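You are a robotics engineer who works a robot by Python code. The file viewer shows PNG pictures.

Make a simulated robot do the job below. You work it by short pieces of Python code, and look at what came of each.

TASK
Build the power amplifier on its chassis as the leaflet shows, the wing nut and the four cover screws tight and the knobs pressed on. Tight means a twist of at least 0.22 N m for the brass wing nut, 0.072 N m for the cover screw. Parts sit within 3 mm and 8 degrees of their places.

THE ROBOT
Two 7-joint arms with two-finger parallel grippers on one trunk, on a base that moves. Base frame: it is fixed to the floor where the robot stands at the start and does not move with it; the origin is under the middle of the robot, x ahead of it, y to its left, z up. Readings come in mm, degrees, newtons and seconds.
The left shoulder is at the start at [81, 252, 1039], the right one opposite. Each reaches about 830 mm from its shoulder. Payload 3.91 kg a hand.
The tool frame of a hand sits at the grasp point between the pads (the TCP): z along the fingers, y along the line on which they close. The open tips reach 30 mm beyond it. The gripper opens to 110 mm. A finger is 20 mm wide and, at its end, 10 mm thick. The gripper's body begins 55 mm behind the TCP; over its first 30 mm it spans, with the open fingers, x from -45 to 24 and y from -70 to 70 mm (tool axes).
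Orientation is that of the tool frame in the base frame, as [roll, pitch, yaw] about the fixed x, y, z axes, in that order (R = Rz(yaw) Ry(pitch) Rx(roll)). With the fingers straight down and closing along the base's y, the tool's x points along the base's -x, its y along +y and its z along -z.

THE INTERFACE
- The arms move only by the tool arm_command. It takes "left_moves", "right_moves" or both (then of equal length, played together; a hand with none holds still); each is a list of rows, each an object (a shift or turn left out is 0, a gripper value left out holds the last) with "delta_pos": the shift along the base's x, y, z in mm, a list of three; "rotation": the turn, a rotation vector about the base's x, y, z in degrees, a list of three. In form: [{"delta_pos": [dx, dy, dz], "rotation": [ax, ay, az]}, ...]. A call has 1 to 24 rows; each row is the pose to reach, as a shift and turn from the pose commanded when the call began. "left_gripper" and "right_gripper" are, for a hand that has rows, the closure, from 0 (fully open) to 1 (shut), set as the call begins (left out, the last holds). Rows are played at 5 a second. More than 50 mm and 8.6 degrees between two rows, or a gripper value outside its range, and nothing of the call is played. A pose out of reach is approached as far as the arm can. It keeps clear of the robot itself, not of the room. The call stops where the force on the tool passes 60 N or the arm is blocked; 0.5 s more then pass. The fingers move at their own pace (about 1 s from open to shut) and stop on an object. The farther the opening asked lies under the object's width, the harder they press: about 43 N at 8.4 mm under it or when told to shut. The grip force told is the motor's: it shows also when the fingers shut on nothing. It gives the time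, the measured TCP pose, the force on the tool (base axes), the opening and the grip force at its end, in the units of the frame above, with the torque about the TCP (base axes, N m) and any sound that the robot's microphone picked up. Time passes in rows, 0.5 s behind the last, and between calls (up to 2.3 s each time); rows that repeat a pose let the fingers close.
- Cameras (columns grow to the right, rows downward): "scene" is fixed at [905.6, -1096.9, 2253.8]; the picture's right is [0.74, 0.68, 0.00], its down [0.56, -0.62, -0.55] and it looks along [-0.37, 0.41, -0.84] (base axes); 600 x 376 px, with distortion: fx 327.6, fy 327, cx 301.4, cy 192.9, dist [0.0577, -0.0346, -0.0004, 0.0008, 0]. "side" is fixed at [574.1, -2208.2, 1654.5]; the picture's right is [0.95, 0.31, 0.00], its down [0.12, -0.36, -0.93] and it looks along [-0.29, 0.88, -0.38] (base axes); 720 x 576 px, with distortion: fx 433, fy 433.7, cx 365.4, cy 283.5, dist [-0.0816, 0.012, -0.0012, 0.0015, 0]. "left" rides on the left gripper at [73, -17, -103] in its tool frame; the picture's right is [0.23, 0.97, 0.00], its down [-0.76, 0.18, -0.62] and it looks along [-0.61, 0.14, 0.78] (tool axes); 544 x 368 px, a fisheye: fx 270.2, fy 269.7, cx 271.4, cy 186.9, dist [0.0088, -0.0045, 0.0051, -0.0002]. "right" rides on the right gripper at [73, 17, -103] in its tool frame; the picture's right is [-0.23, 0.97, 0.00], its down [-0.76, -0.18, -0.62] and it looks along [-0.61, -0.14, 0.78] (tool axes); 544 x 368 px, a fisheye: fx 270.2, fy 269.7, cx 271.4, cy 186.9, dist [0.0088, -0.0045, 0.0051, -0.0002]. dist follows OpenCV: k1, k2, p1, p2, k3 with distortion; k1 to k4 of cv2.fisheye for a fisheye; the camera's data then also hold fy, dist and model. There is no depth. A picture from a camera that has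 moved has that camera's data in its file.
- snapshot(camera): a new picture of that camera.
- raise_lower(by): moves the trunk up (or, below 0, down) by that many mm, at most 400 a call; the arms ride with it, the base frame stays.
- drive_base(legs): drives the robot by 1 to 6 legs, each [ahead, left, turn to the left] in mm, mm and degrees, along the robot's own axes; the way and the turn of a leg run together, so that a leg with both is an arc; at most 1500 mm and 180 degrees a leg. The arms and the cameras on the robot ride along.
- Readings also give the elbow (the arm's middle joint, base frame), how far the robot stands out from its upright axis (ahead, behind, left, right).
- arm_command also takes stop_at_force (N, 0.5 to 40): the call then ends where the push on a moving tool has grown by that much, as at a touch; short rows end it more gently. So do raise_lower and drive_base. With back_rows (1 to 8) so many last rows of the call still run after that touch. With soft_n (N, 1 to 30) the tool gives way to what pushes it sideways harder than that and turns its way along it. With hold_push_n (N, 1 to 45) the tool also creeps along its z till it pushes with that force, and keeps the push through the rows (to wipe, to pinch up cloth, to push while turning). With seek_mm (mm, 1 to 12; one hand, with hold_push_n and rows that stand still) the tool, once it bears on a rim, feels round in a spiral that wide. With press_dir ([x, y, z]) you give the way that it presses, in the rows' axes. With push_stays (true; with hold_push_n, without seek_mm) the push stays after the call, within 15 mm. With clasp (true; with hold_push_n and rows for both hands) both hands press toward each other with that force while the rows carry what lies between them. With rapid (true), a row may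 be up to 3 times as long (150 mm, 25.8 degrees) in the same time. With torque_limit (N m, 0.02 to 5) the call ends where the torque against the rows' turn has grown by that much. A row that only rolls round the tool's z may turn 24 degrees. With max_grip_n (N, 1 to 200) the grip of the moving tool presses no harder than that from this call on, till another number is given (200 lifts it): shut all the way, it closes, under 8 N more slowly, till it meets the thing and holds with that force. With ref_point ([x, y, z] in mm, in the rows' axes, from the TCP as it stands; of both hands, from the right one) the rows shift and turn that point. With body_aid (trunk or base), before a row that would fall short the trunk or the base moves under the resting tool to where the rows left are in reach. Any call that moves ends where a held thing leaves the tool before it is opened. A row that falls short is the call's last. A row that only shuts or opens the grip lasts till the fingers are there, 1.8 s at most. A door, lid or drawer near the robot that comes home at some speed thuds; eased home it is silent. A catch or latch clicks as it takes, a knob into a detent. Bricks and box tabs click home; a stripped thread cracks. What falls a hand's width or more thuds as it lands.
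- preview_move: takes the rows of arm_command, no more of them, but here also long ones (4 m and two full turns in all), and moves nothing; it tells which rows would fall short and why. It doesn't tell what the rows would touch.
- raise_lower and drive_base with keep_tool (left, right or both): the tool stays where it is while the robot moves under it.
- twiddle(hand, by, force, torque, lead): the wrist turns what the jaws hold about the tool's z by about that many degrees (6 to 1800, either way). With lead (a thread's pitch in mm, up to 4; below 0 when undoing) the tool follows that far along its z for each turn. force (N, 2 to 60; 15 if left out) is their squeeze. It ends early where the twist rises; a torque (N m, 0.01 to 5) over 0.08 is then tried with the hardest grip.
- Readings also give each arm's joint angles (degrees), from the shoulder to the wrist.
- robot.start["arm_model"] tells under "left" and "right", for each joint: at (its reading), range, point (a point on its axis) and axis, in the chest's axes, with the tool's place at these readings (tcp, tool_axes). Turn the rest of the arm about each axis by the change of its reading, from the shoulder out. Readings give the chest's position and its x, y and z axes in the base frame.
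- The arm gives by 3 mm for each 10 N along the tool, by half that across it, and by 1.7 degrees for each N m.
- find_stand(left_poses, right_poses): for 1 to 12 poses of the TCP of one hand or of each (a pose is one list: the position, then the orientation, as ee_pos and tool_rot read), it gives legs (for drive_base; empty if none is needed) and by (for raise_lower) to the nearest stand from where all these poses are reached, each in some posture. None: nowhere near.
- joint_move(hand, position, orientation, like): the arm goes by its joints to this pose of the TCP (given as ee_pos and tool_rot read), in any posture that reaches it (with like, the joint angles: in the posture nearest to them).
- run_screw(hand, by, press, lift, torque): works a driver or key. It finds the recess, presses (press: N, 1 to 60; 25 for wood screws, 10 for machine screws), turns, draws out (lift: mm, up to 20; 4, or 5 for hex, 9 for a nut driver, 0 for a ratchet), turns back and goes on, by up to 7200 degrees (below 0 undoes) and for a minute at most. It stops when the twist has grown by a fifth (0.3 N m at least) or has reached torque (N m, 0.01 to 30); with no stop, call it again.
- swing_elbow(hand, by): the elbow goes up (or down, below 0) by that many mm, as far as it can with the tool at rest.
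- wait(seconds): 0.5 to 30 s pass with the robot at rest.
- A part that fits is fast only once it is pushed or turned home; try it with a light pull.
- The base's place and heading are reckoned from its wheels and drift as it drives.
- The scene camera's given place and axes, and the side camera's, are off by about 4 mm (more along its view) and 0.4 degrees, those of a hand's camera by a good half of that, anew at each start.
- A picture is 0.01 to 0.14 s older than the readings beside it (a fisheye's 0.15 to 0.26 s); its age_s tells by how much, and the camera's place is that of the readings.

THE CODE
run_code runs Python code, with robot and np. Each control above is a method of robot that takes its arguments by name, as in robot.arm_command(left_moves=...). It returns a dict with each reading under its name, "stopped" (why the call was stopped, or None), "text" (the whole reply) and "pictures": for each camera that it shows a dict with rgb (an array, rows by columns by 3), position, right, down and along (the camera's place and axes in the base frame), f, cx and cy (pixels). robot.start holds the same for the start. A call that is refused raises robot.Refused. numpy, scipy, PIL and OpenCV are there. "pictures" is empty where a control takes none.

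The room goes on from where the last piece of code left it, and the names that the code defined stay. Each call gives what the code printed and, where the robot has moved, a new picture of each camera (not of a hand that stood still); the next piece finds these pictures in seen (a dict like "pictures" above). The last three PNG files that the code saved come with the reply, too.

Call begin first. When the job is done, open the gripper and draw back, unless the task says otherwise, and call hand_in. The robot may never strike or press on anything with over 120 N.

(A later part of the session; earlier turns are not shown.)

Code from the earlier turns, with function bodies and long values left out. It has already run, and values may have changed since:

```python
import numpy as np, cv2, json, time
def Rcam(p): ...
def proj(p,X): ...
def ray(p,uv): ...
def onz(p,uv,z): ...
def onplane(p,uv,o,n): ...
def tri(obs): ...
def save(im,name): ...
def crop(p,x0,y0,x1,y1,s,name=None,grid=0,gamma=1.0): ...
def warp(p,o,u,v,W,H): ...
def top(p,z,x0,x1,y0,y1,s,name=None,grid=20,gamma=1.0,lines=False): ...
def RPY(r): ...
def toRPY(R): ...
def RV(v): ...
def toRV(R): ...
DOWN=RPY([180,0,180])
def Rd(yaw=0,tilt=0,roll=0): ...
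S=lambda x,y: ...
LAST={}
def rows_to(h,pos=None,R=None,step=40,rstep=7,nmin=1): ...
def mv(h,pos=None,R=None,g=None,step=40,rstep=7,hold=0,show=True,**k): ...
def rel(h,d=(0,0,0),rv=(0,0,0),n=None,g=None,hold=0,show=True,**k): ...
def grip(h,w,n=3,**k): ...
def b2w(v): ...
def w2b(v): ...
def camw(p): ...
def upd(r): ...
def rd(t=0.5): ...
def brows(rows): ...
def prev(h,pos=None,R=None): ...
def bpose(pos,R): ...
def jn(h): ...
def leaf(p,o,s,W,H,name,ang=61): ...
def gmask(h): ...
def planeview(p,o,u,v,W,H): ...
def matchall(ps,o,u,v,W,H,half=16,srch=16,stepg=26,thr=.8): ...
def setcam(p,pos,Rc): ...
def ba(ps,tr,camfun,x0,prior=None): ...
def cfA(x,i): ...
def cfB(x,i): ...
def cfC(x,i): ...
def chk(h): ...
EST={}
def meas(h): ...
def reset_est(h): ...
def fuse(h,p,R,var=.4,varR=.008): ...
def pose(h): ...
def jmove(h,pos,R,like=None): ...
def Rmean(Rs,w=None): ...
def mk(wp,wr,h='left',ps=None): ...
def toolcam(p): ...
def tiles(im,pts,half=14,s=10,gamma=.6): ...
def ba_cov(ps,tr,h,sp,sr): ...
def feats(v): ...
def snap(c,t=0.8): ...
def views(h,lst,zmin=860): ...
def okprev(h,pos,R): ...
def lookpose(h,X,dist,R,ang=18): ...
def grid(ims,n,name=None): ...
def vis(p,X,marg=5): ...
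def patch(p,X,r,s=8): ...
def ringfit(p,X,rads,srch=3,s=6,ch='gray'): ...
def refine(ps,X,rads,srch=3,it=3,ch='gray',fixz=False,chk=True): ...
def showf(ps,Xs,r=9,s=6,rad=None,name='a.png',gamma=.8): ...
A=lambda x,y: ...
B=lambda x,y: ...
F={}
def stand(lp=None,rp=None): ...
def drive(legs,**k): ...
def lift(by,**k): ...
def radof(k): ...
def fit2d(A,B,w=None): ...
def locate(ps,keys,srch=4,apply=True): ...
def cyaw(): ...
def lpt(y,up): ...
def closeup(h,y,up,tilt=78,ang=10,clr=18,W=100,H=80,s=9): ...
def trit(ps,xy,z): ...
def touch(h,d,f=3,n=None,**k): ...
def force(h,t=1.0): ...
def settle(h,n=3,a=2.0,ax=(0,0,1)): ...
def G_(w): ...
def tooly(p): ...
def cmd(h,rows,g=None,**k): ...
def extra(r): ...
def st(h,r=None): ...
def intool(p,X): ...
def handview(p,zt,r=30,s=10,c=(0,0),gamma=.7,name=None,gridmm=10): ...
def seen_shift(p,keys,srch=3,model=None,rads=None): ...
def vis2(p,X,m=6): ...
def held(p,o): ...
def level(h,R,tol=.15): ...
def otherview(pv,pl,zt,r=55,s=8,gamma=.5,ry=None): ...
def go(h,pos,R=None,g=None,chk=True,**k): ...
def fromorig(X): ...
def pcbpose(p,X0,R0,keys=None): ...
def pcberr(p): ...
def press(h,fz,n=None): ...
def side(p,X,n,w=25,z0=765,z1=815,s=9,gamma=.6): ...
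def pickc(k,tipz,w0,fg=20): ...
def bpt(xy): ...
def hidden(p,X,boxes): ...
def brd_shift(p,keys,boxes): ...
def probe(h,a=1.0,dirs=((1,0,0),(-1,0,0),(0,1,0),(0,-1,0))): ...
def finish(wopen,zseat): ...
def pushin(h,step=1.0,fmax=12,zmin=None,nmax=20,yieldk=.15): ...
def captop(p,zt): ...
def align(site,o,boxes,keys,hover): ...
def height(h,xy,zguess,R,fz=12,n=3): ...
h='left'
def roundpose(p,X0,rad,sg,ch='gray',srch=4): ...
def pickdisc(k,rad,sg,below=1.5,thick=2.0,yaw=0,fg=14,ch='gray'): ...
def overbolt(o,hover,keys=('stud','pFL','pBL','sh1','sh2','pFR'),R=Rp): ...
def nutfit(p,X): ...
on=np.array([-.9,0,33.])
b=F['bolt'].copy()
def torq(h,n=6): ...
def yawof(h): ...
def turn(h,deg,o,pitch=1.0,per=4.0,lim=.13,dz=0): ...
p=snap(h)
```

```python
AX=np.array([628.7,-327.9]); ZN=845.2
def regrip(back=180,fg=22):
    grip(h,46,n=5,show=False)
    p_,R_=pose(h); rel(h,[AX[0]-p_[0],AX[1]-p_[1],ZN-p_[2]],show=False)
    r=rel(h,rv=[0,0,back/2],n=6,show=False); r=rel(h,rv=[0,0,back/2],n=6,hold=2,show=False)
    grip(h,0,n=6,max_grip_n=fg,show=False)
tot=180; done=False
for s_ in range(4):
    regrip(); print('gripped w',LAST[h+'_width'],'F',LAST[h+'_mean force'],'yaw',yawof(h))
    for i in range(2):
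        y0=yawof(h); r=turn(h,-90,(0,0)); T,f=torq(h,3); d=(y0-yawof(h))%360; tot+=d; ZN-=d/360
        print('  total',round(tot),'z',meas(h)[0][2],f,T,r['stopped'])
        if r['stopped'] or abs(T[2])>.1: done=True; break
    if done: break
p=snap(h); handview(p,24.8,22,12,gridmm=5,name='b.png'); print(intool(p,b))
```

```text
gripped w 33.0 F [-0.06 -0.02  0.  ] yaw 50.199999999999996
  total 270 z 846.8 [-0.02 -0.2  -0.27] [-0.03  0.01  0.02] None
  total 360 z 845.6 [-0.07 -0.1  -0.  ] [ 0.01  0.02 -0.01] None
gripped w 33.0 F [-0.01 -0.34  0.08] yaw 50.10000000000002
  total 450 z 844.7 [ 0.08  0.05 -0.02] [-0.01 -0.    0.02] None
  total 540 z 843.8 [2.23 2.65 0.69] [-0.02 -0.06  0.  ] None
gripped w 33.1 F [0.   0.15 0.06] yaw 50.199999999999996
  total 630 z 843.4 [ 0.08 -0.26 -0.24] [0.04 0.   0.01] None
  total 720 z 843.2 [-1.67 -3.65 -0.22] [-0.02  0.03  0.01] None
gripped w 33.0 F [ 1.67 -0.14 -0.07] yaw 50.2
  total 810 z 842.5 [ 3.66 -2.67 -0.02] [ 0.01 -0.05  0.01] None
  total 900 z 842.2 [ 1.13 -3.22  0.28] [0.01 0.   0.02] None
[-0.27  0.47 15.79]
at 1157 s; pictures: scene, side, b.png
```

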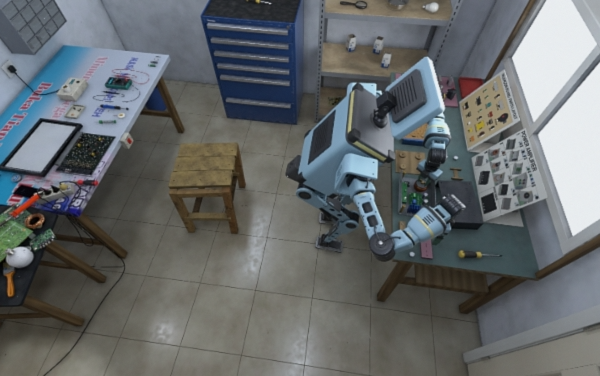

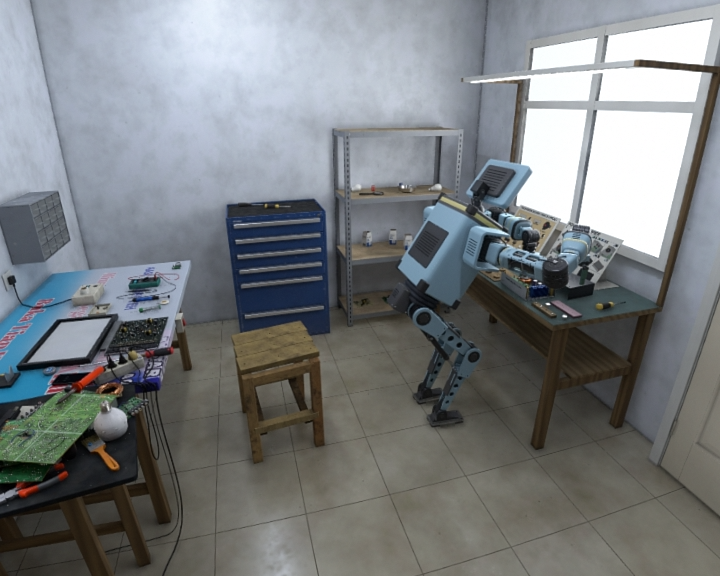

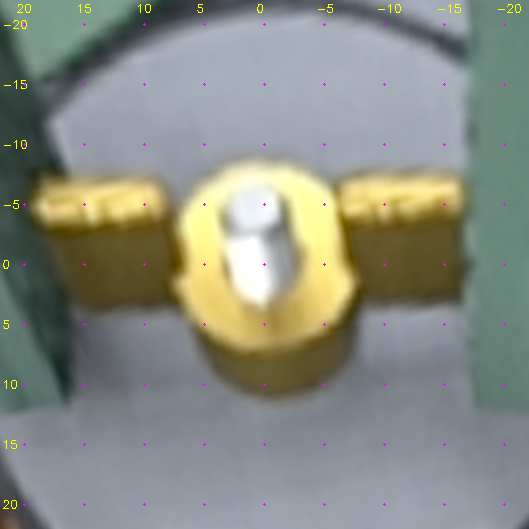

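```python
def relax(h,tol=1.5,k=.17,z=False):
    for i in range(4):
        f=force(h,.5); f=np.array([f[0],f[1],f[2] if z else 0])
        if np.linalg.norm(f)<tol: break
        rel(h,np.clip(f*np.array([k,k,.3]),-1,1),hold=1,show=False)
    return f
relax(h); AX=pose(h)[0][:2]; ZN=pose(h)[0][2]
def regrip(back=180,fg=22):
    grip(h,46,n=5,show=False)
    r=rel(h,rv=[0,0,back/2],n=6,show=False); r=rel(h,rv=[0,0,back/2],n=6,hold=2,show=False)
    grip(h,0,n=6,max_grip_n=fg,show=False); relax(h)
done=False
for s_ in range(4):
    regrip(); print('gripped w',LAST[h+'_width'],'F',LAST[h+'_mean force'],'yaw',yawof(h))
    for i in range(2):
        y0=yawof(h); r=turn(h,-90,(0,0)); T,f=torq(h,3); d=(y0-yawof(h))%360; tot+=d
        print('  total',round(tot),'z',meas(h)[0][2],f,T,r['stopped'])
        if r['stopped'] or abs(T[2])>.1: done=True; break
        relax(h)
    if done: break
p=snap(h); handview(p,24.8,22,12,gridmm=5,name='b.png'); print(intool(p,b),yawof(h))
```

```text
gripped w 33.2 F [0.32 0.22 0.13] yaw 50.30000000000001
  total 990 z 842.9 [-0.02 -0.09 -0.02] [ 0.   -0.02 -0.01] None
  total 1080 z 842.7 [-0.06 -0.14 -0.04] [-0.   -0.01  0.02] None
gripped w 33.0 F [0.1  0.55 0.26] yaw 50.200000000000024
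  total 1170 z 843.0 [-0.08  0.04 -0.14] [-0.01 -0.02 -0.02] None
  total 1260 z 841.6 [0.24 0.1  0.04] [-0.02 -0.01 -0.01] None
gripped w 32.9 F [ 0.01 -0.02  0.07] yaw 50.30000000000002
  total 1350 z 842.5 [0.24 0.04 0.32] [-0.02  0.03  0.01] None
  total 1440 z 842.3 [-0.12 -0.06  0.25] [-0.01  0.01  0.  ] None
gripped w 33.2 F [ 0.15 -0.22 -0.16] yaw 50.10000000000002
  total 1530 z 842.0 [-0.17  0.11  0.21] [ 0.   -0.   -0.02] None
  total 1620 z 841.8 [0.17 0.   0.09] [-0.    0.    0.01] None
[-0.57  0.32 14.81] -129.9
at 1244 s; pictures: scene, side, b.png
```

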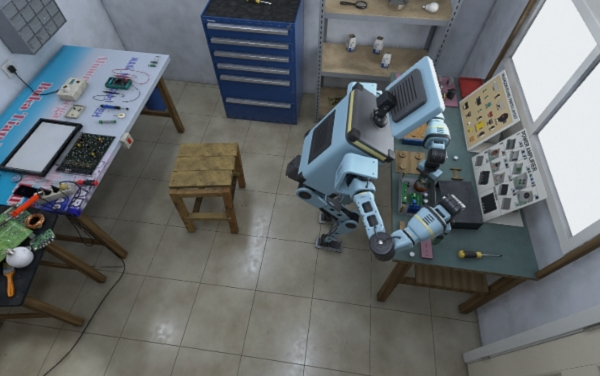

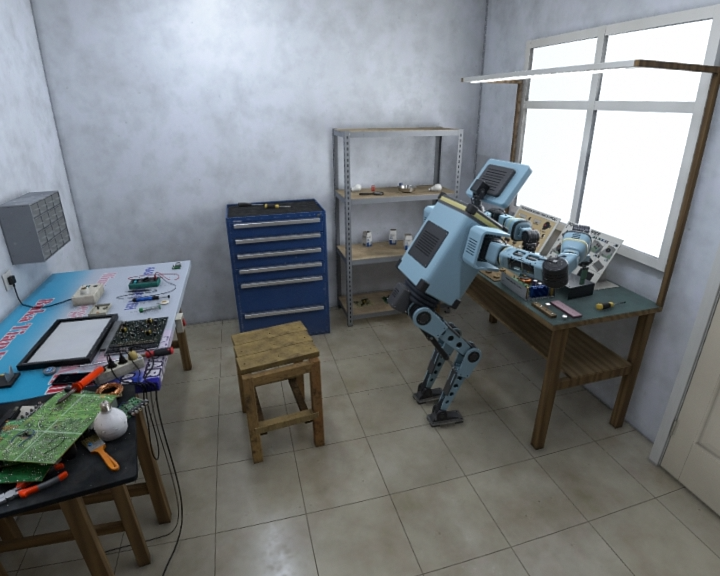

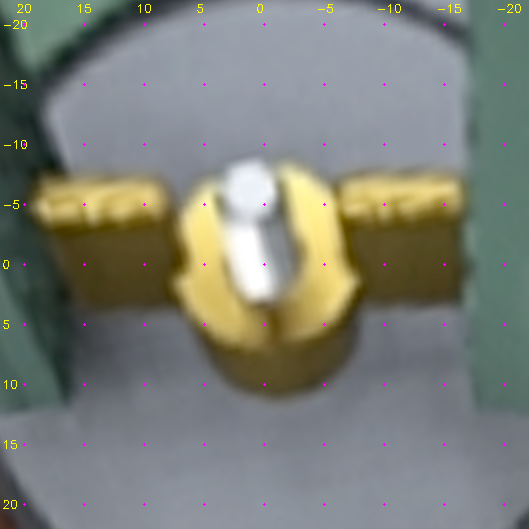

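```python
done=False
for s_ in range(3):
    regrip(); print('gripped w',LAST[h+'_width'],'F',LAST[h+'_mean force'],'yaw',yawof(h))
    for i in range(3):
        y0=yawof(h); r=turn(h,-60,(0,0),per=2.5,lim=.12); T,f=torq(h,3); d=(y0-yawof(h))%360; tot+=d
        print('  total',round(tot),'z',meas(h)[0][2],f,T,r['stopped'])
        if r['stopped'] or abs(T[2])>.1: done=True; break
        relax(h)
    if done: break
p=snap(h); handview(p,24.8,22,12,gridmm=5,name='b.png'); print(intool(p,b),yawof(h))
```

```text
gripped w 32.9 F [ 0.7  -0.44 -0.07] yaw 50.10000000000006
  total 1680 z 841.6 [ 0.12 -0.22 -0.08] [-0.01  0.01  0.01] None
  total 1740 z 841.4 [ 0.08 -0.27  0.13] [-0.01 -0.    0.04] None
  total 1800 z 841.3 [-0.09 -0.16  0.11] [-0.   -0.01  0.07] None
gripped w 33.1 F [0.23 0.37 0.09] yaw 50.300000000000026
  total 1801 z 841.3 [ 0.39 -0.05 -0.04] [-0.02  0.01 -0.03] stopped in row 2 (left hand): the torque grew by the amount asked; the commanded pose is now the measured one
[-0.34 -0.69 15.01] 49.100000000000016
at 1284 s; pictures: scene, left, side, b.png
```

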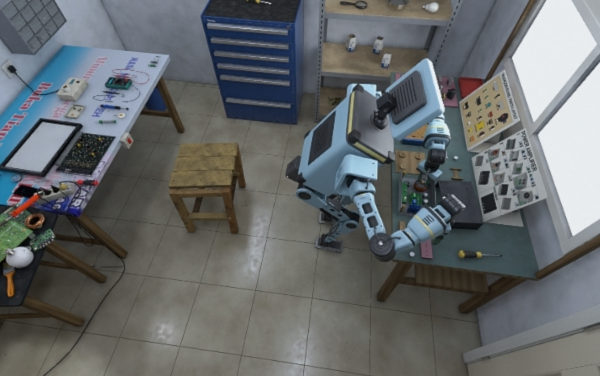

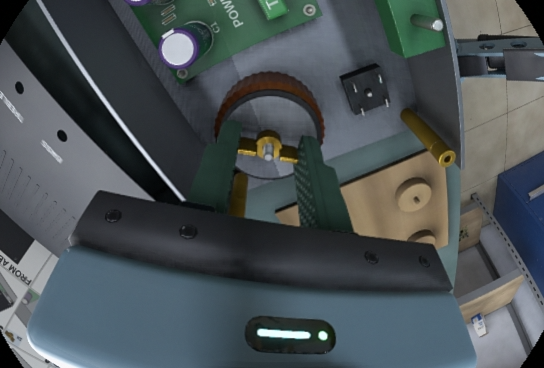

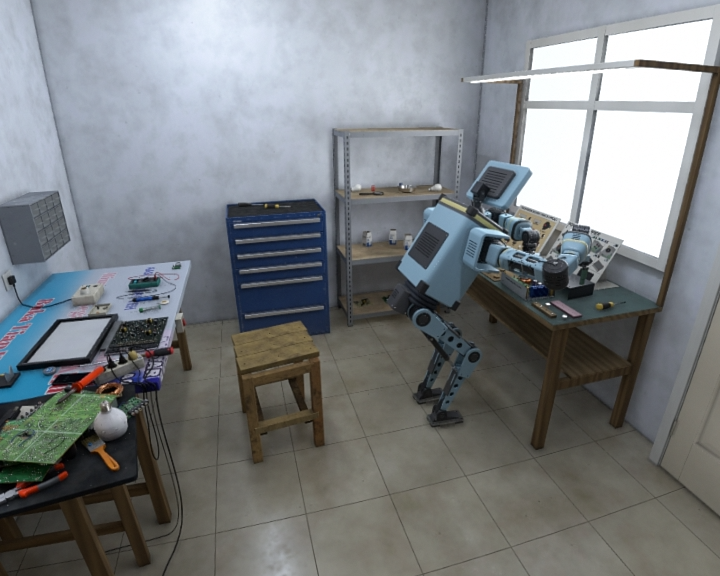

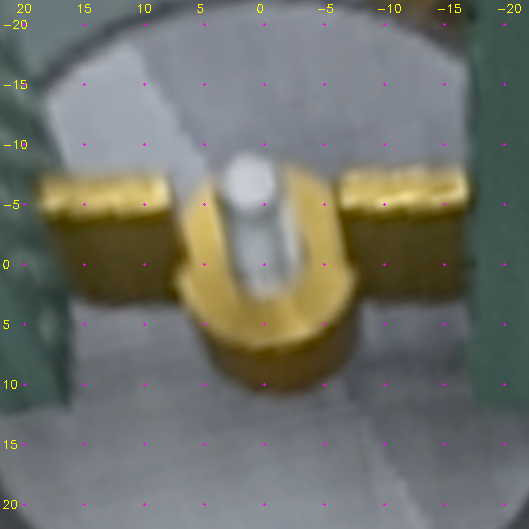

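```python
grip(h,0,n=3,max_grip_n=38,show=False)
for i in range(30):
    r=rel(h,rv=[0,0,-4],n=4,show=False); T,f=torq(h,4); print(round(yawof(h),1),T,f.round(1),LAST[h+'_width'],r['stopped'])
    if T[2]>.27 or r['stopped']: break
    if np.linalg.norm(f[:2])>2: relax(h)
```

```text
45.4 [0.   0.01 0.05] [-0.1  0.1 -0. ] 32.6 None
41.2 [ 0.   -0.03  0.07] [-0.1 -0.1  0. ] 32.6 None
37.1 [-0.01  0.    0.07] [-0.1  0.2  0.1] 32.6 None
32.9 [-0.01 -0.    0.08] [-0.1 -0.1  0.1] 32.6 None
29.0 [-0.01  0.    0.07] [ 0.1 -0.  -0. ] 32.6 None
25.2 [0.   0.02 0.07] [-0.  -0.1  0.1] 32.6 None
21.2 [0.   0.01 0.08] [-0.1  0.2 -0.1] 32.6 None
17.1 [-0.01  0.    0.05] [-0.1  0.  -0.1] 32.6 None
13.2 [-0.01 -0.02  0.07] [ 0.  0. -0.] 32.6 None
9.3 [-0.01  0.    0.08] [-0.2 -0.1  0.1] 32.6 None
5.3 [-0.01  0.01  0.08] [-0.7  2.6  0.2] 32.6 None
1.3 [ 0.02 -0.    0.07] [-0.2 -0.1 -0.1] 32.6 None
-2.7 [-0.01 -0.01  0.08] [-0.1  0.   0.1] 32.6 None
-6.8 [-0.   -0.01  0.09] [-0.2 -0.  -0.1] 32.6 None
-10.9 [ 0.01 -0.    0.12] [0.  0.1 0.1] 32.6 None
-14.8 [-0.    0.01  0.1 ] [0. 0. 0.] 32.6 None
-18.8 [-0.    0.02  0.1 ] [-0.2 -0.1 -0.2] 32.6 None
-22.8 [ 0.01 -0.    0.11] [-0.1  0.   0. ] 32.6 None
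-26.9 [-0.01 -0.01  0.09] [-0.2  0.   0.1] 32.6 None
-30.7 [ 0.   -0.01  0.07] [-0.   0.3 -0. ] 32.6 None
-34.7 [0.   0.01 0.1 ] [0.  0.  0.1] 32.6 None
-38.7 [-0.    0.01  0.1 ] [-0.1 -0.2  0. ] 32.6 None
-42.6 [-0.01 -0.02  0.09] [-0.2  0.  -0.1] 32.6 None
-46.9 [-0.01  0.02  0.1 ] [-0.2 -0.  -0. ] 32.6 None
-50.5 [-0.   -0.02  0.27] [-0.3 -0.1 -0.1] 32.6 None
-54.3 [-0.01 -0.03  0.34] [-0.2 -0.3  0.2] 32.6 None
at 1367 s; pictures: scene, left, side
```

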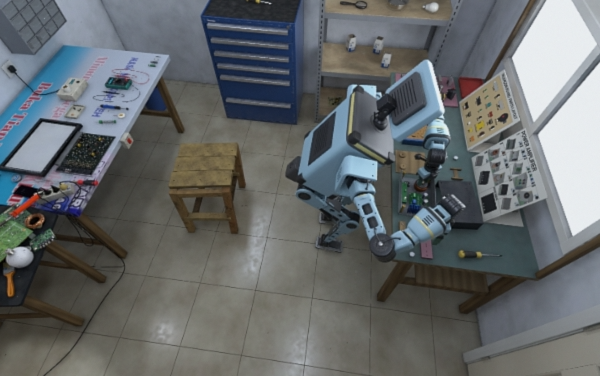

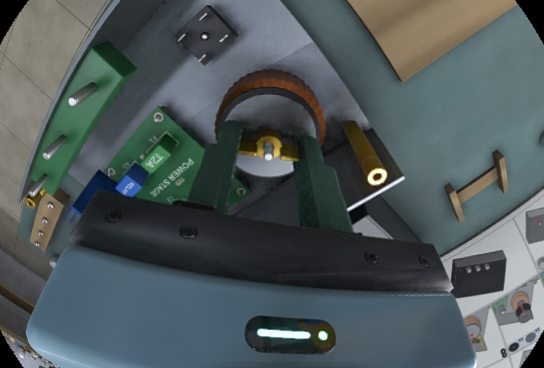

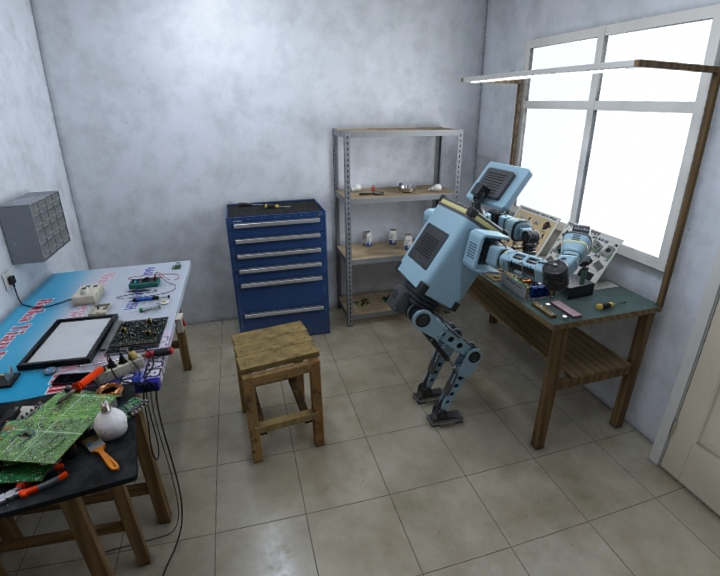

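```python
print(torq(h,8)); p=snap(h); handview(p,24.8,22,14,gridmm=5,name='b.png'); print(p['tcp'],LAST[h+'_gripper_force'],seen_shift(p,['stud','pBL','sh1','sh2'],3))
```

```text
(array([ 0.04, -0.17,  0.17]), array([-0.61, -0.29,  0.01]))
[ 627.97 -327.71  841.84] 33.3 {'stud': array([-0.75,  0.11]), 'pBL': array([0.31, 0.57]), 'sh1': array([-0.31, -1.54]), 'sh2': array([-0.78, -1.16])}
at 1372 s; pictures: scene, side, b.png
```

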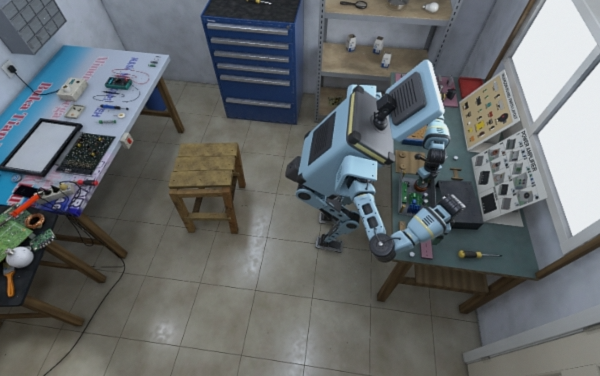

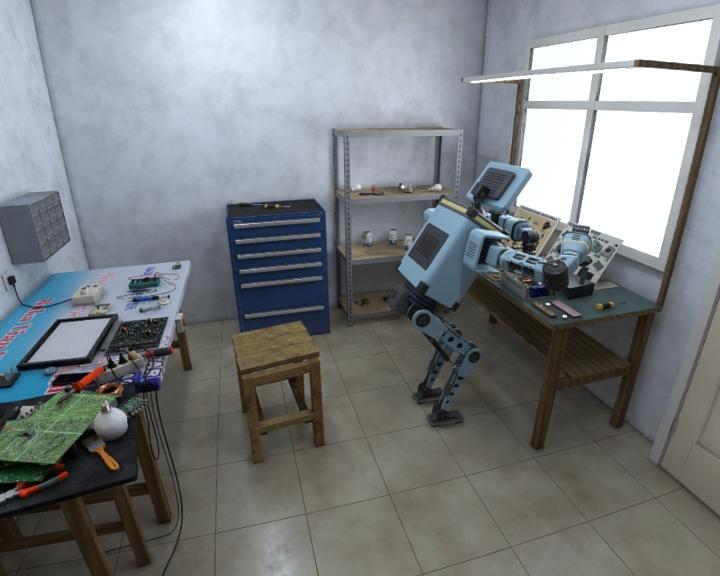

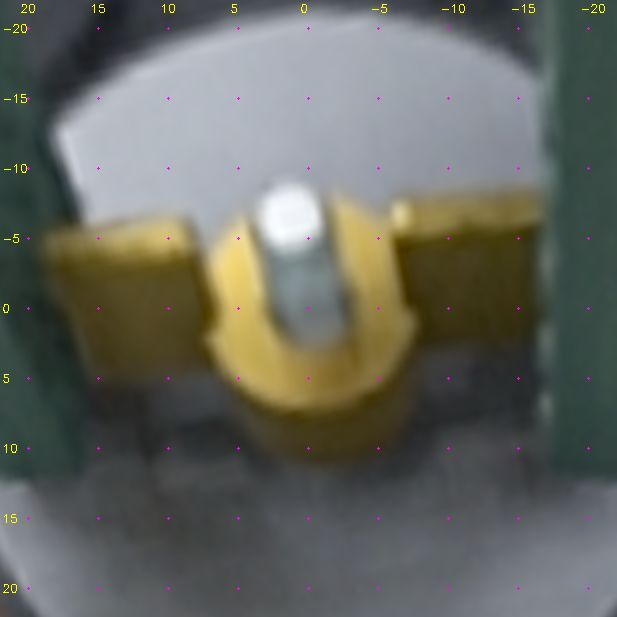

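```python
def wingangle(p):
    # direction of the wing tops (world yaw), from the brass mask in a view of their plane
    zt=16.3; s=10; q=tooly(p); im=warp(q,[-20,20,zt],[0,-1/s,0],[1/s,0,0],400,400).astype(float)
    m=(im[...,0]-im[...,2])>18; out=[]
    for c0,c1 in((45,105),(295,355)):
        e=[np.argmax(m[120:260,c])+120 for c in range(c0,c1)]; out.append((np.median(e),(c0+c1)/2))
    a=np.degrees(np.arctan2(out[0][0]-out[1][0],out[1][1]-out[0][1]))
    return a,toRPY(p['Rt']@DOWN.T)[2]+a
print(wingangle(p))
grip(h,42,n=5,show=False); p=snap(h); a,w=wingangle(p); print(a,w)
rel(h,rv=[0,0,a],n=3,hold=1,show=False); grip(h,0,n=6,max_grip_n=200); relax(h); p=snap(h); print(wingangle(p),torq(h,4))
r=rel(h,rv=[0,0,-14],n=24,torque_limit=.28); print(torq(h,3)); p2=snap(h); print(wingangle(p2))
grid([handview(q,16.3,22,10,gridmm=5) for q in(p,p2)],2,'b.png')
```

```text
(np.float64(4.801573349873759), np.float64(-49.84909038191751))
5.256414941445231 -49.910010641525105
left pos [ 628.2 -327.6  840.9] est [ 628.  -327.6  841.5] dR [  0.1  -0.1 -49.7] F [-0.3 -0.2 -0. ] T [-0.08 -0.02  0.02] w 32.6 gf 42.8 
(np.float64(-0.6875163546390998), np.float64(-50.41196188700407)) (array([-0.02,  0.  ,  0.01]), array([-0.55, -0.58,  0.09]))
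left pos [ 628.3 -327.7  840.9] est [ 628.3 -327.7  840.9] dR [ -0.1  -0.2 -49.8] F [0.9 0.8 0.8] T [-0.02 -0.01  0.04] w 32.6 gf 43.0 stopped in row 4 (left hand): the torque grew by the amount asked; the commanded pose is now the measured one
(array([ 0.02,  0.  , -0.03]), array([-0.12, -0.08,  0.03]))
(np.float64(-0.4583564580004315), np.float64(-50.30993071007049))
at 1384 s; pictures: scene, left, side, b.png
```

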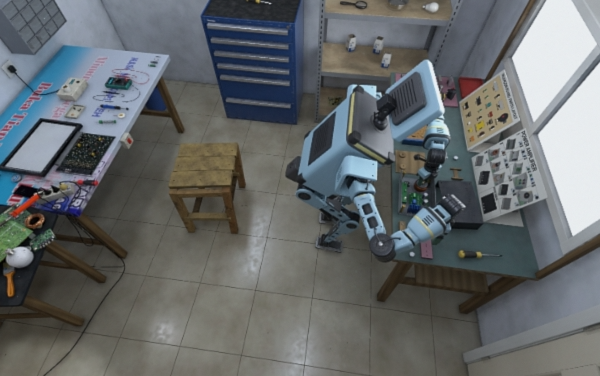

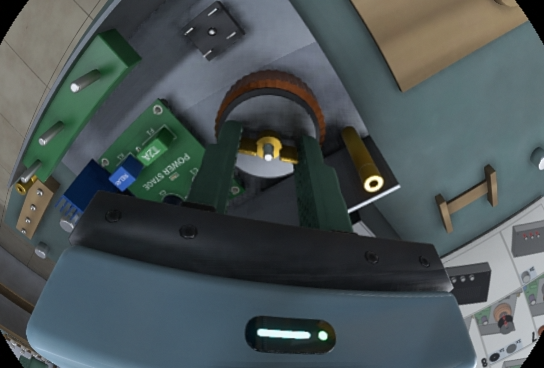

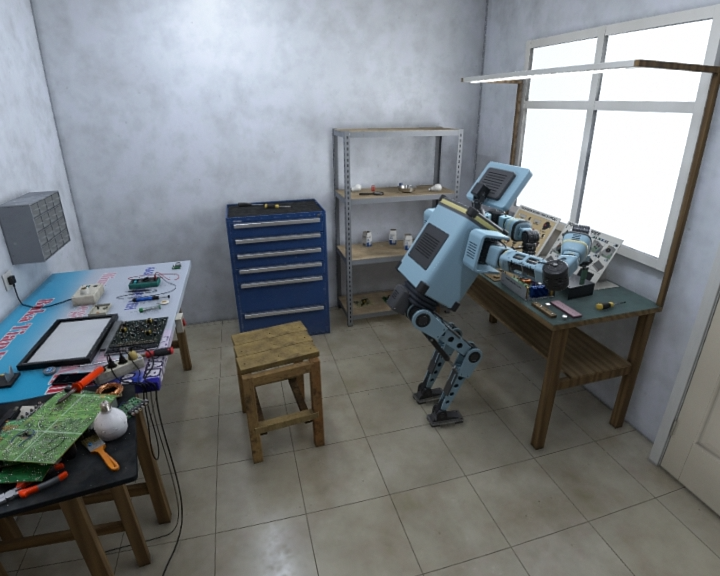

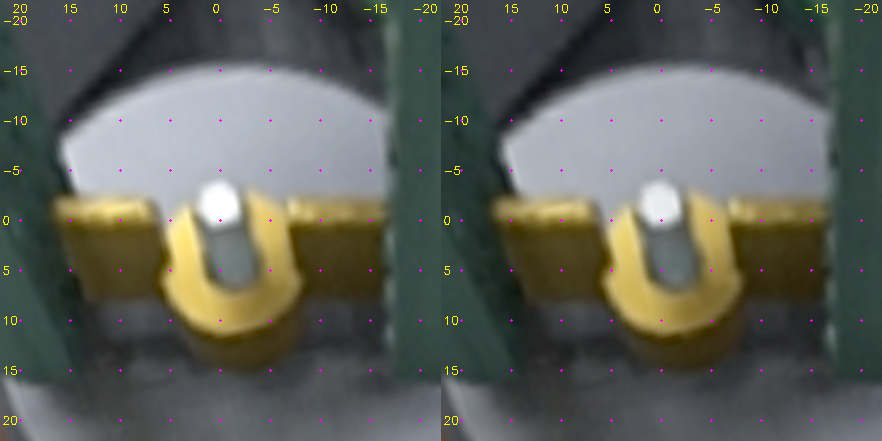

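```python
grip(h,46,n=5,show=False); r=rel(h,[0,0,40],n=8,stop_at_force=4,show=False); assert not r['stopped']
go(h,[640,-300,930],Rd(0),g=0)
pz=snap(h); top(pz,808.5,580,680,-380,-280,5,'b.png',grid=10,gamma=.7)
go(h,[620,-130,960],Rd(0)); go('right',[620,-530,960],Rd(0))
drive([[25,-125,0]])
h='right'; go(h,[640,-520,950],Rd(0)); go('left',[640,-120,960],Rd(0))
V=views(h,[((590,-400,800),270,0,-14,0),((610,-400,800),260,0,3,0),((600,-400,800),260,-60,-12,0)],zmin=870)
KCH=['pFL','pFR','pBL','pBR','stud','sh1','sh2','sh3']
G=locate(V,KCH,6); print(cyaw())
KV=views(h,[((800,-430,822),250,0,-10,0),((800,-430,822),250,0,12,0),((800,-440,822),250,-90,-10,0)],zmin=870)
top(KV[0],822,690,920,-570,-280,3.8,'a.png',gamma=.6)
```

```text
base [ 216.76 -401.18] 0.5 stop None
n 14 shift [ 1.59 -2.35] rot 0.04 res med 0.27 per view [array([ 0.1, -0.1]), array([0. , 0.2]), array([-0.3,  0.5])]
-2.1096299639690654
at 1418 s; pictures: scene, right, left, side, b.png, a.png
```

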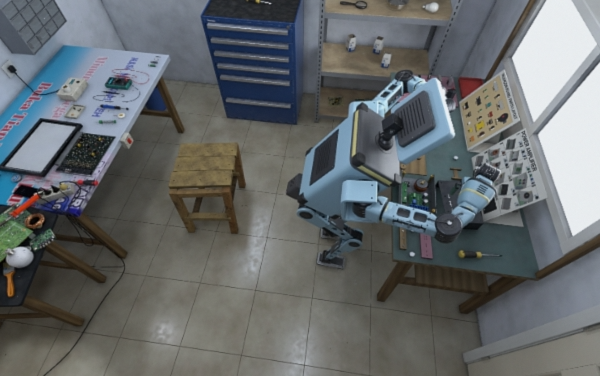

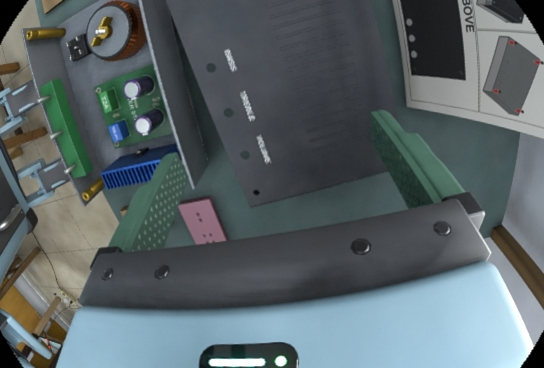

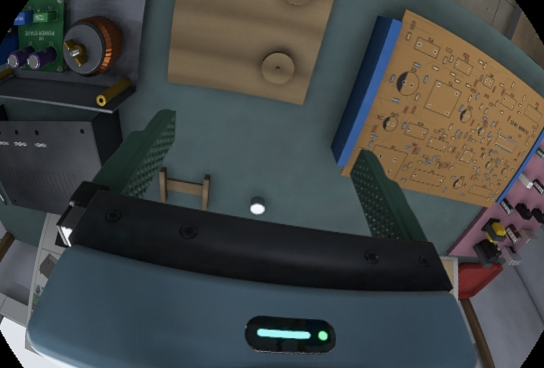

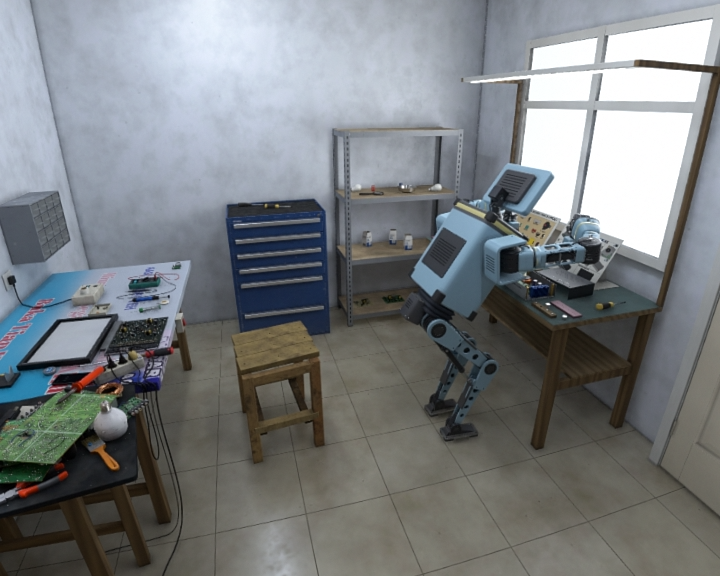

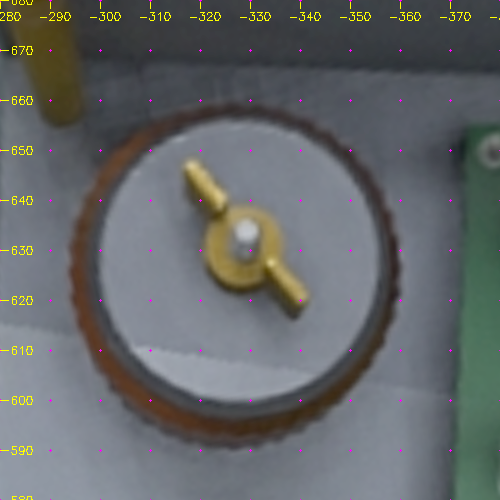

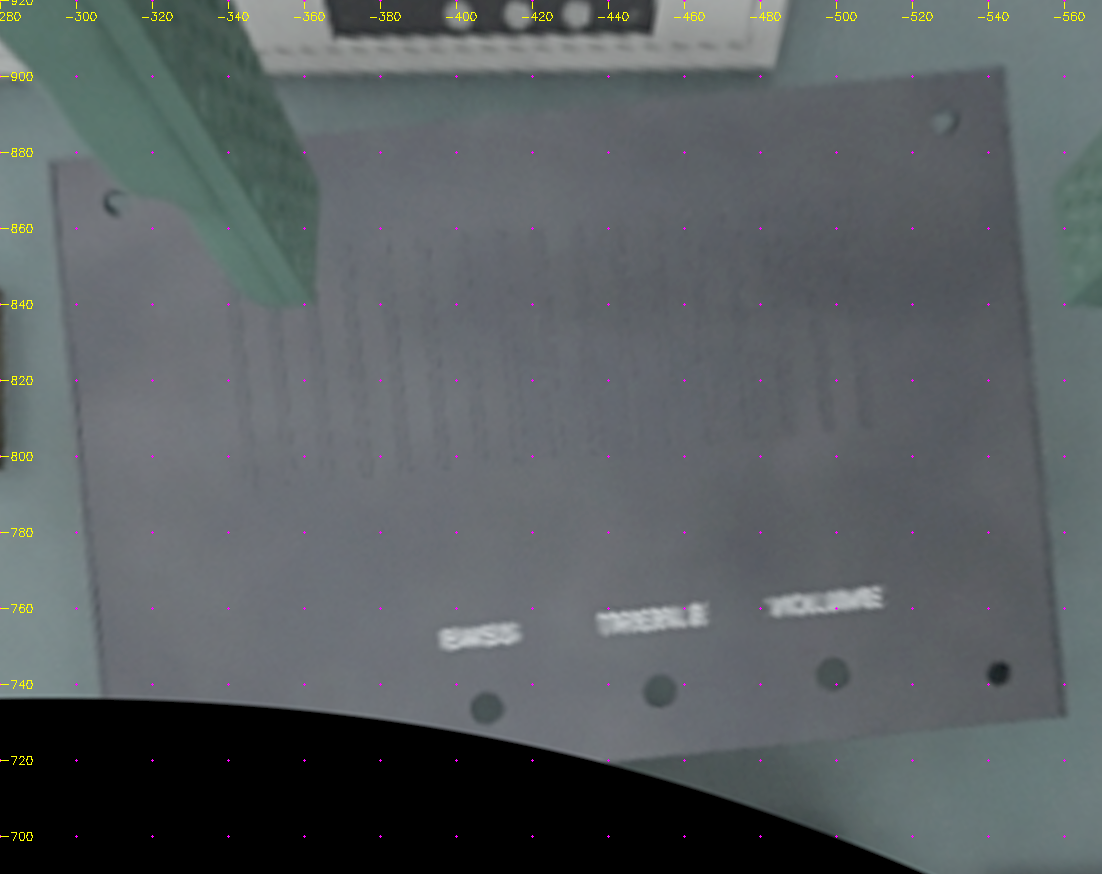

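```python
cC=np.mean([F[k] for k in('pFL','pFR','pBL','pBR')],0); Rc=RV([0,0,cyaw()])
CM={k:(Rc.T@(F[k]-cC))[:2] for k in('pFL','pFR','pBL','pBR','sh1','sh2','sh3')}; print(cC,CM)
approx=dict(pBL=(866.5,-310.5),pBR=(888.5,-528.7),pFR=(742.8,-542.7),sh1=(733.6,-408),sh2=(738,-453.6),sh3=(742.6,-499.2))
CO={}
for k,v in approx.items():
    X=onz(KV[0],proj(KV[0],[v[0],v[1],822]),826.6)
    if k in('pBL','pBR'): CO[k]=X; continue
    CO[k],ob=refine(KV,X,[(4.2 if k[0]=='s' else 3,-1)],2.5); print(k,CO[k],len(ob),np.std([o[2] for o in ob],0))
R2,t2,th,res=fit2d([CM[k] for k in CO],[CO[k] for k in CO]); print(t2,th,res)
zc=np.mean([CO[k][2] for k in('sh1','sh2','sh3','pFR')])
def cview(p,t,th,z,s=3.6,gamma=.55,xr=(-100,100),yr=(-140,140),g=10):
    R=RV([0,0,th]); im=warp(p,np.r_[t[:2],z]+R@[xr[1],yr[1],0],R@[0,-1/s,0],R@[-1/s,0,0],int((yr[1]-yr[0])*s),int((xr[1]-xr[0])*s)); im=(255*(im/255.)**gamma).astype(np.uint8)
    for x in range(int(np.ceil(xr[0]/g)*g),int(xr[1])+1,g):
        cv2.putText(im,str(x),(0,int((xr[1]-x)*s)+4),0,.35,(255,255,0),1)
        for y in range(int(np.ceil(yr[0]/g)*g),int(yr[1])+1,g):
            cv2.circle(im,(int(round((yr[1]-y)*s)),int(round((xr[1]-x)*s))),1,(255,0,255),-1)
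            if y%(2*g)==0: cv2.putText(im,str(y),(int((yr[1]-y)*s)-10,10),0,.35,(255,255,0),1)
    return im
save(cview(KV[1],t2,th,zc,4),'a.png'); save(cview(V[0],cC,cyaw(),831,4,.8),'b.png')
```

```text
[ 602.3  -395.29  831.09] {'pFL': array([-71.93, 107.6 ]), 'pFR': array([ -72.36, -107.77]), 'pBL': array([ 72.04, 107.64]), 'pBR': array([  72.25, -107.46]), 'sh1': array([-68.52,  25.68]), 'sh2': array([-68.26, -19.85]), 'sh3': array([-68.11, -65.02])}
pFR [ 743.2  -540.2   827.06] 3 [0.15 0.34 0.  ]
sh1 [ 734.2  -408.13  827.2 ] 2 [0.05 0.29 0.  ]
sh2 [ 738.59 -452.75  827.09] 3 [0.17 0.32 0.  ]
sh3 [ 742.98 -497.28  827.32] 3 [0.26 0.41 0.  ]
[ 804.54 -426.49] 5.465747925370768 [[-1.31 -0.28]
 [-0.42 -0.31]
 [ 0.43  0.46]
 [ 0.31 -0.68]
 [ 0.1  -0.  ]
 [ 0.05  0.42]]
at 1418 s; pictures: a.png, b.png
```

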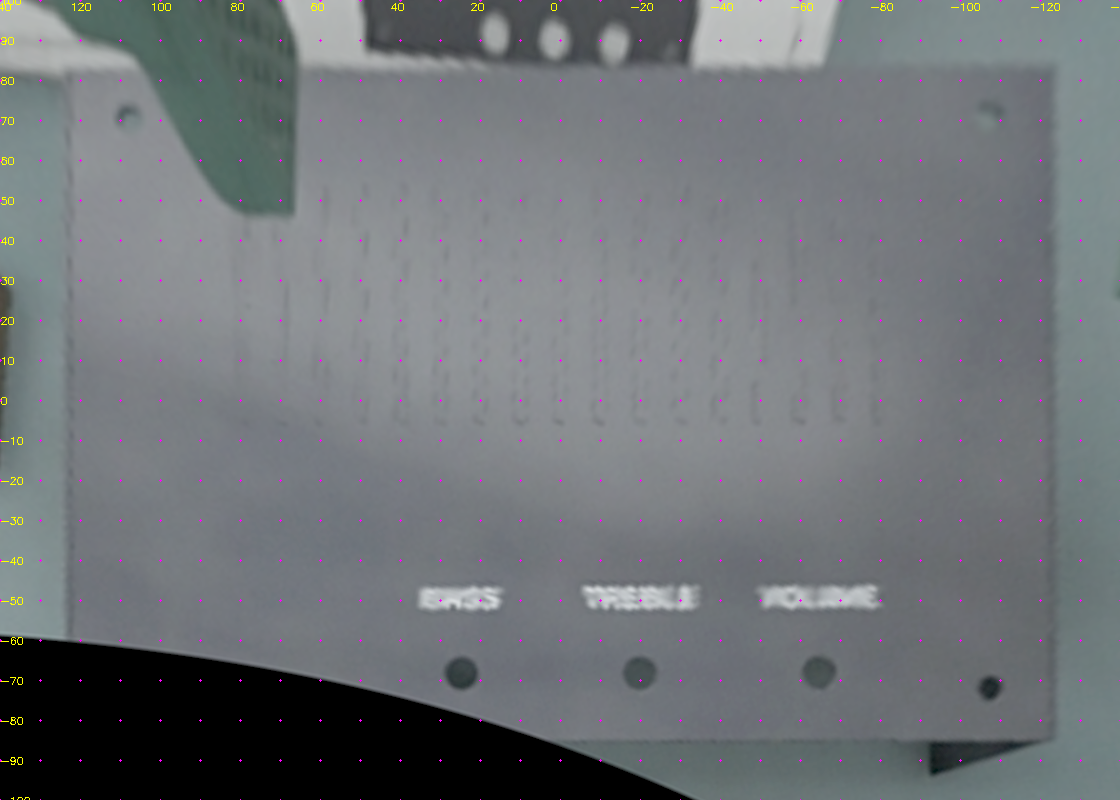

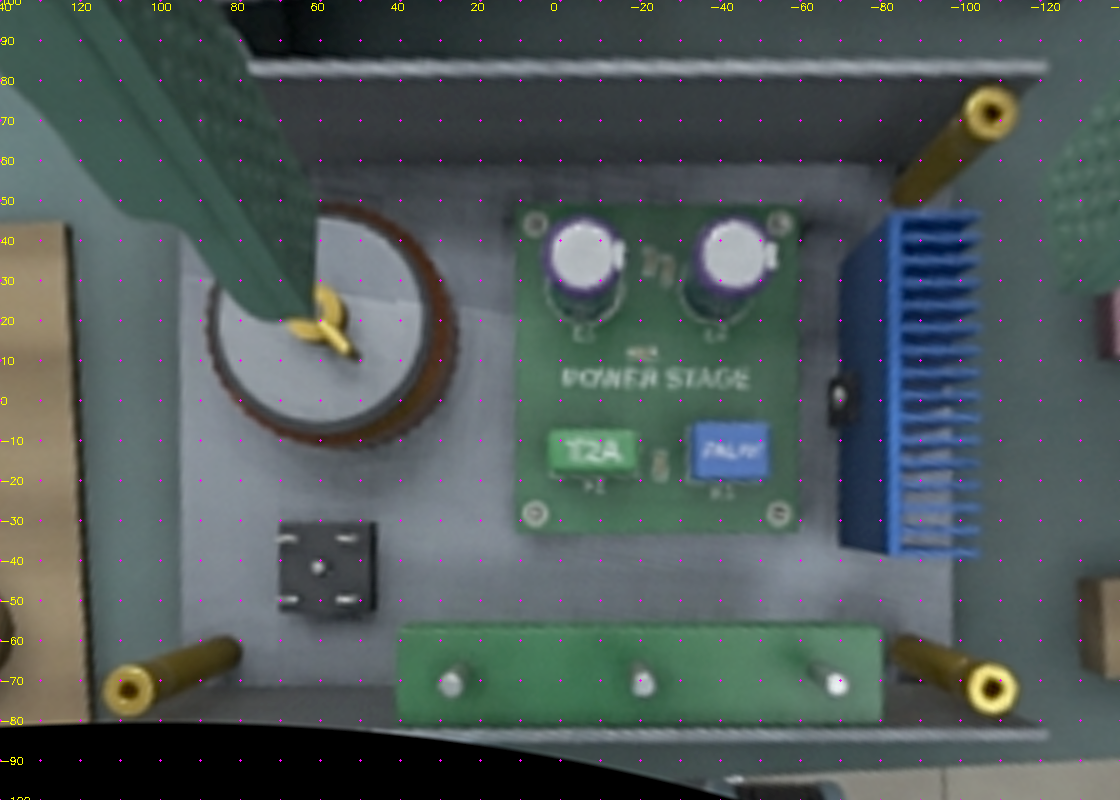

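```python
src14=r'''
def both(dl,dr,rv=(0,0,0),n=None,hold=0,centre=None,show=True,**k):
    """shift both hands; with centre, also turn both about that point"""
    rv=np.asarray(rv,float); D={'left':np.asarray(dl,float),'right':np.asarray(dr,float)}
    n=n or max(1,int(np.ceil(max(np.linalg.norm(D['left']),np.linalg.norm(D['right']))/10)),int(np.ceil(np.linalg.norm(rv)/1.5)))
    rows={}
    for h in D:
        p0=EST[h]['p']; rr=[]
        for i in range(n):
            t=(i+1)/n; d=D[h]*t
            if centre is not None: d=d+(RV(rv*t)-np.eye(3))@(p0-centre)
            rr.append(dict(delta_pos=list(d),rotation=list(rv*t)))
        rows[h]=rr+[rr[-1]]*hold
    for h in D: LAST.pop(h+'_mean force',None)
    r=upd(robot.arm_command(left_moves=brows(rows['left']),right_moves=brows(rows['right']),**k))
    for h in D:
        if r['stopped']: reset_est(h)
        else: EST[h]['p']=EST[h]['p']+rows[h][-1]['delta_pos']; EST[h]['R']=RV(rv)@EST[h]['R']
    if show: st('left',r); st('right',r)
    extra(r); return r
'''
open('/workdir/h14.py','w').write(src14); exec(src14)
cK=np.array([804.3,-426.5,827.1]); thK=5.55
Rk=Rd(thK-90); ey=RV([0,0,thK])@[0,1,0]
TL=cK+ey*(133.5+7); TR=cK-ey*(133.5+7); TL[2]=TR[2]=817
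ey2=RV([0,0,cyaw()])@[0,1,0]
for hh,T,s_ in(('left',TL,1),('right',TR,-1)):
    print(hh,okprev(hh,T,Rk)[1][:100],okprev(hh,T+[0,0,90],Rk)[1][:100],okprev(hh,np.r_[(cC+s_*ey2*133.5)[:2],905],Rd(cyaw()-90))[1][:100],okprev(hh,np.r_[(cC+s_*ey2*133.5)[:2],822],Rd(cyaw()-90))[1][:100])
go('right',TR+[0,0,80],Rk,g=G_(90)); go('left',TL+[0,0,80],Rk,g=G_(90)); jn('left'); jn('right')
r=mv('right',TR,Rk,step=4,stop_at_force=3); r=mv('left',TL,Rk,step=4,stop_at_force=3)
print(level('left',Rk,.12),level('right',Rk,.12))
pl=snap('left'); pr=snap('right')
grid([cview(p,cK,thK,cK[2],2.1,yr=(-150,150),g=20) for p in(pl,pr)],2,'a.png')
```

```text
left every row is in reach every row is in reach every row is in reach every row is in reach
right every row is in reach every row is in reach every row is in reach every row is in reach
left joints [125.2, 24.4, -86.1, 84.5, 91.1, -95.1, -24.4] elbow [ 611.15  -38.84 1061.2 ]
right joints [127.2, 29.1, -89.4, 80.5, -87.0, 93.3, -43.9] elbow [ 606.15 -788.14 1067.6 ]
right pos [ 818.7 -564.6  816. ] est [ 818.  -566.   816.8] dR [  0.1  -0.1 -84.3] F [-0.3  0.9 -0.6] T [ 0.02  0.03 -0.03] w 90.1 gf 0.0 
left pos [ 791.2 -286.6  817.2] est [ 790.9 -286.6  817.1] dR [  0.2   0.2 -84.3] F [ 0.5  0.  -0.5] T [ 0.02 -0.   -0.01] w 89.7 gf 0.0 
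[-0.26  0.15 -0.16] [ 0.1   0.1  -0.12]
at 1437 s; pictures: scene, right, left, side, a.png
```

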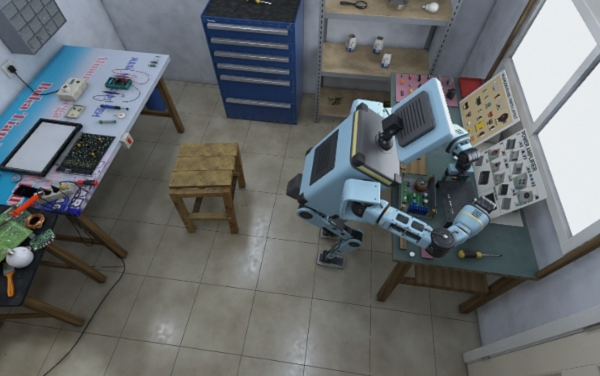

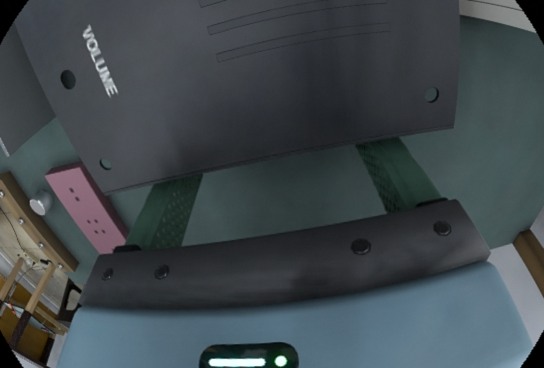

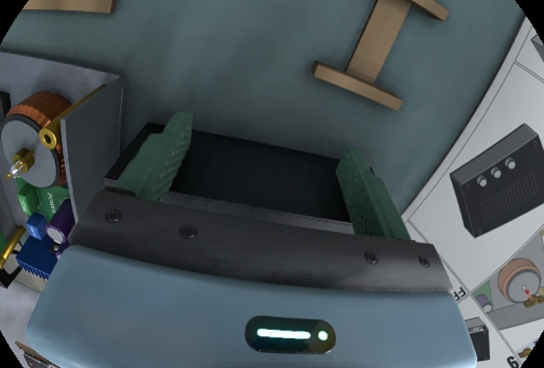

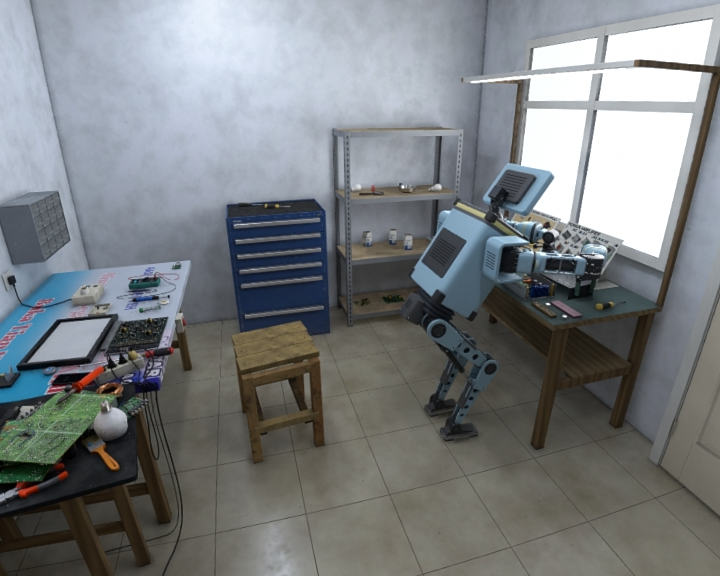

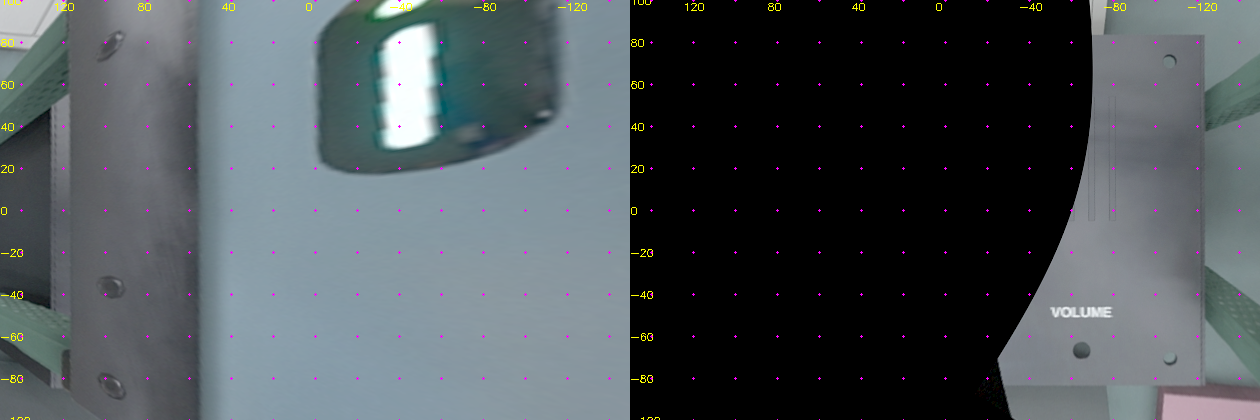

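```python
def ff(r): return r['left_mean force'],r['right_mean force']
r=both(-ey*5,ey*5,n=4,hold=3,show=False); print(ff(r))
for i in range(10):
    r=both(-ey*1,ey*1,n=2,hold=3,show=False); a,b_=ff(r); print(i,a.round(1),b_.round(1),r['left_ft_torque'],r['right_ft_torque'])
    if (a@ey-b_@ey)/2>17: break
pr0=snap('right'); pl0=snap('left')
```

```text
(array([-0.08,  0.35, -0.07]), array([ 0.3 , -1.07,  0.23]))
0 [-0.5  3.   0.6] [ 0.3 -3.1 -0. ] [-0.   -0.02 -0.04] [ 0.01 -0.03 -0.02]
1 [-1.9  5.6  0.8] [ 0.8 -5.1  0.2] [-0.04 -0.   -0.11] [ 0.01 -0.03 -0.01]
2 [-1.5  7.2  0.8] [-0.6 -8.   0.1] [-0.04  0.04 -0.08] [ 0.07 -0.04  0.08]
3 [-0.8 10.3  1.1] [ 0.7 -9.7  0.5] [-0.06 -0.02 -0.11] [0.06 0.01 0.08]
4 [-2.  12.4  1.2] [  1. -12.   1.] [-0.06  0.02 -0.16] [ 0.08 -0.03  0.13]
5 [-2.4 14.9  1.8] [  1.5 -14.2   0.7] [-0.08  0.01 -0.15] [ 0.1  -0.05  0.14]
6 [-3.7 17.5  2.1] [  1.7 -16.7   0.6] [-0.06 -0.02 -0.14] [ 0.08 -0.03  0.19]
at 1447 s; pictures: scene, right, left, side
```

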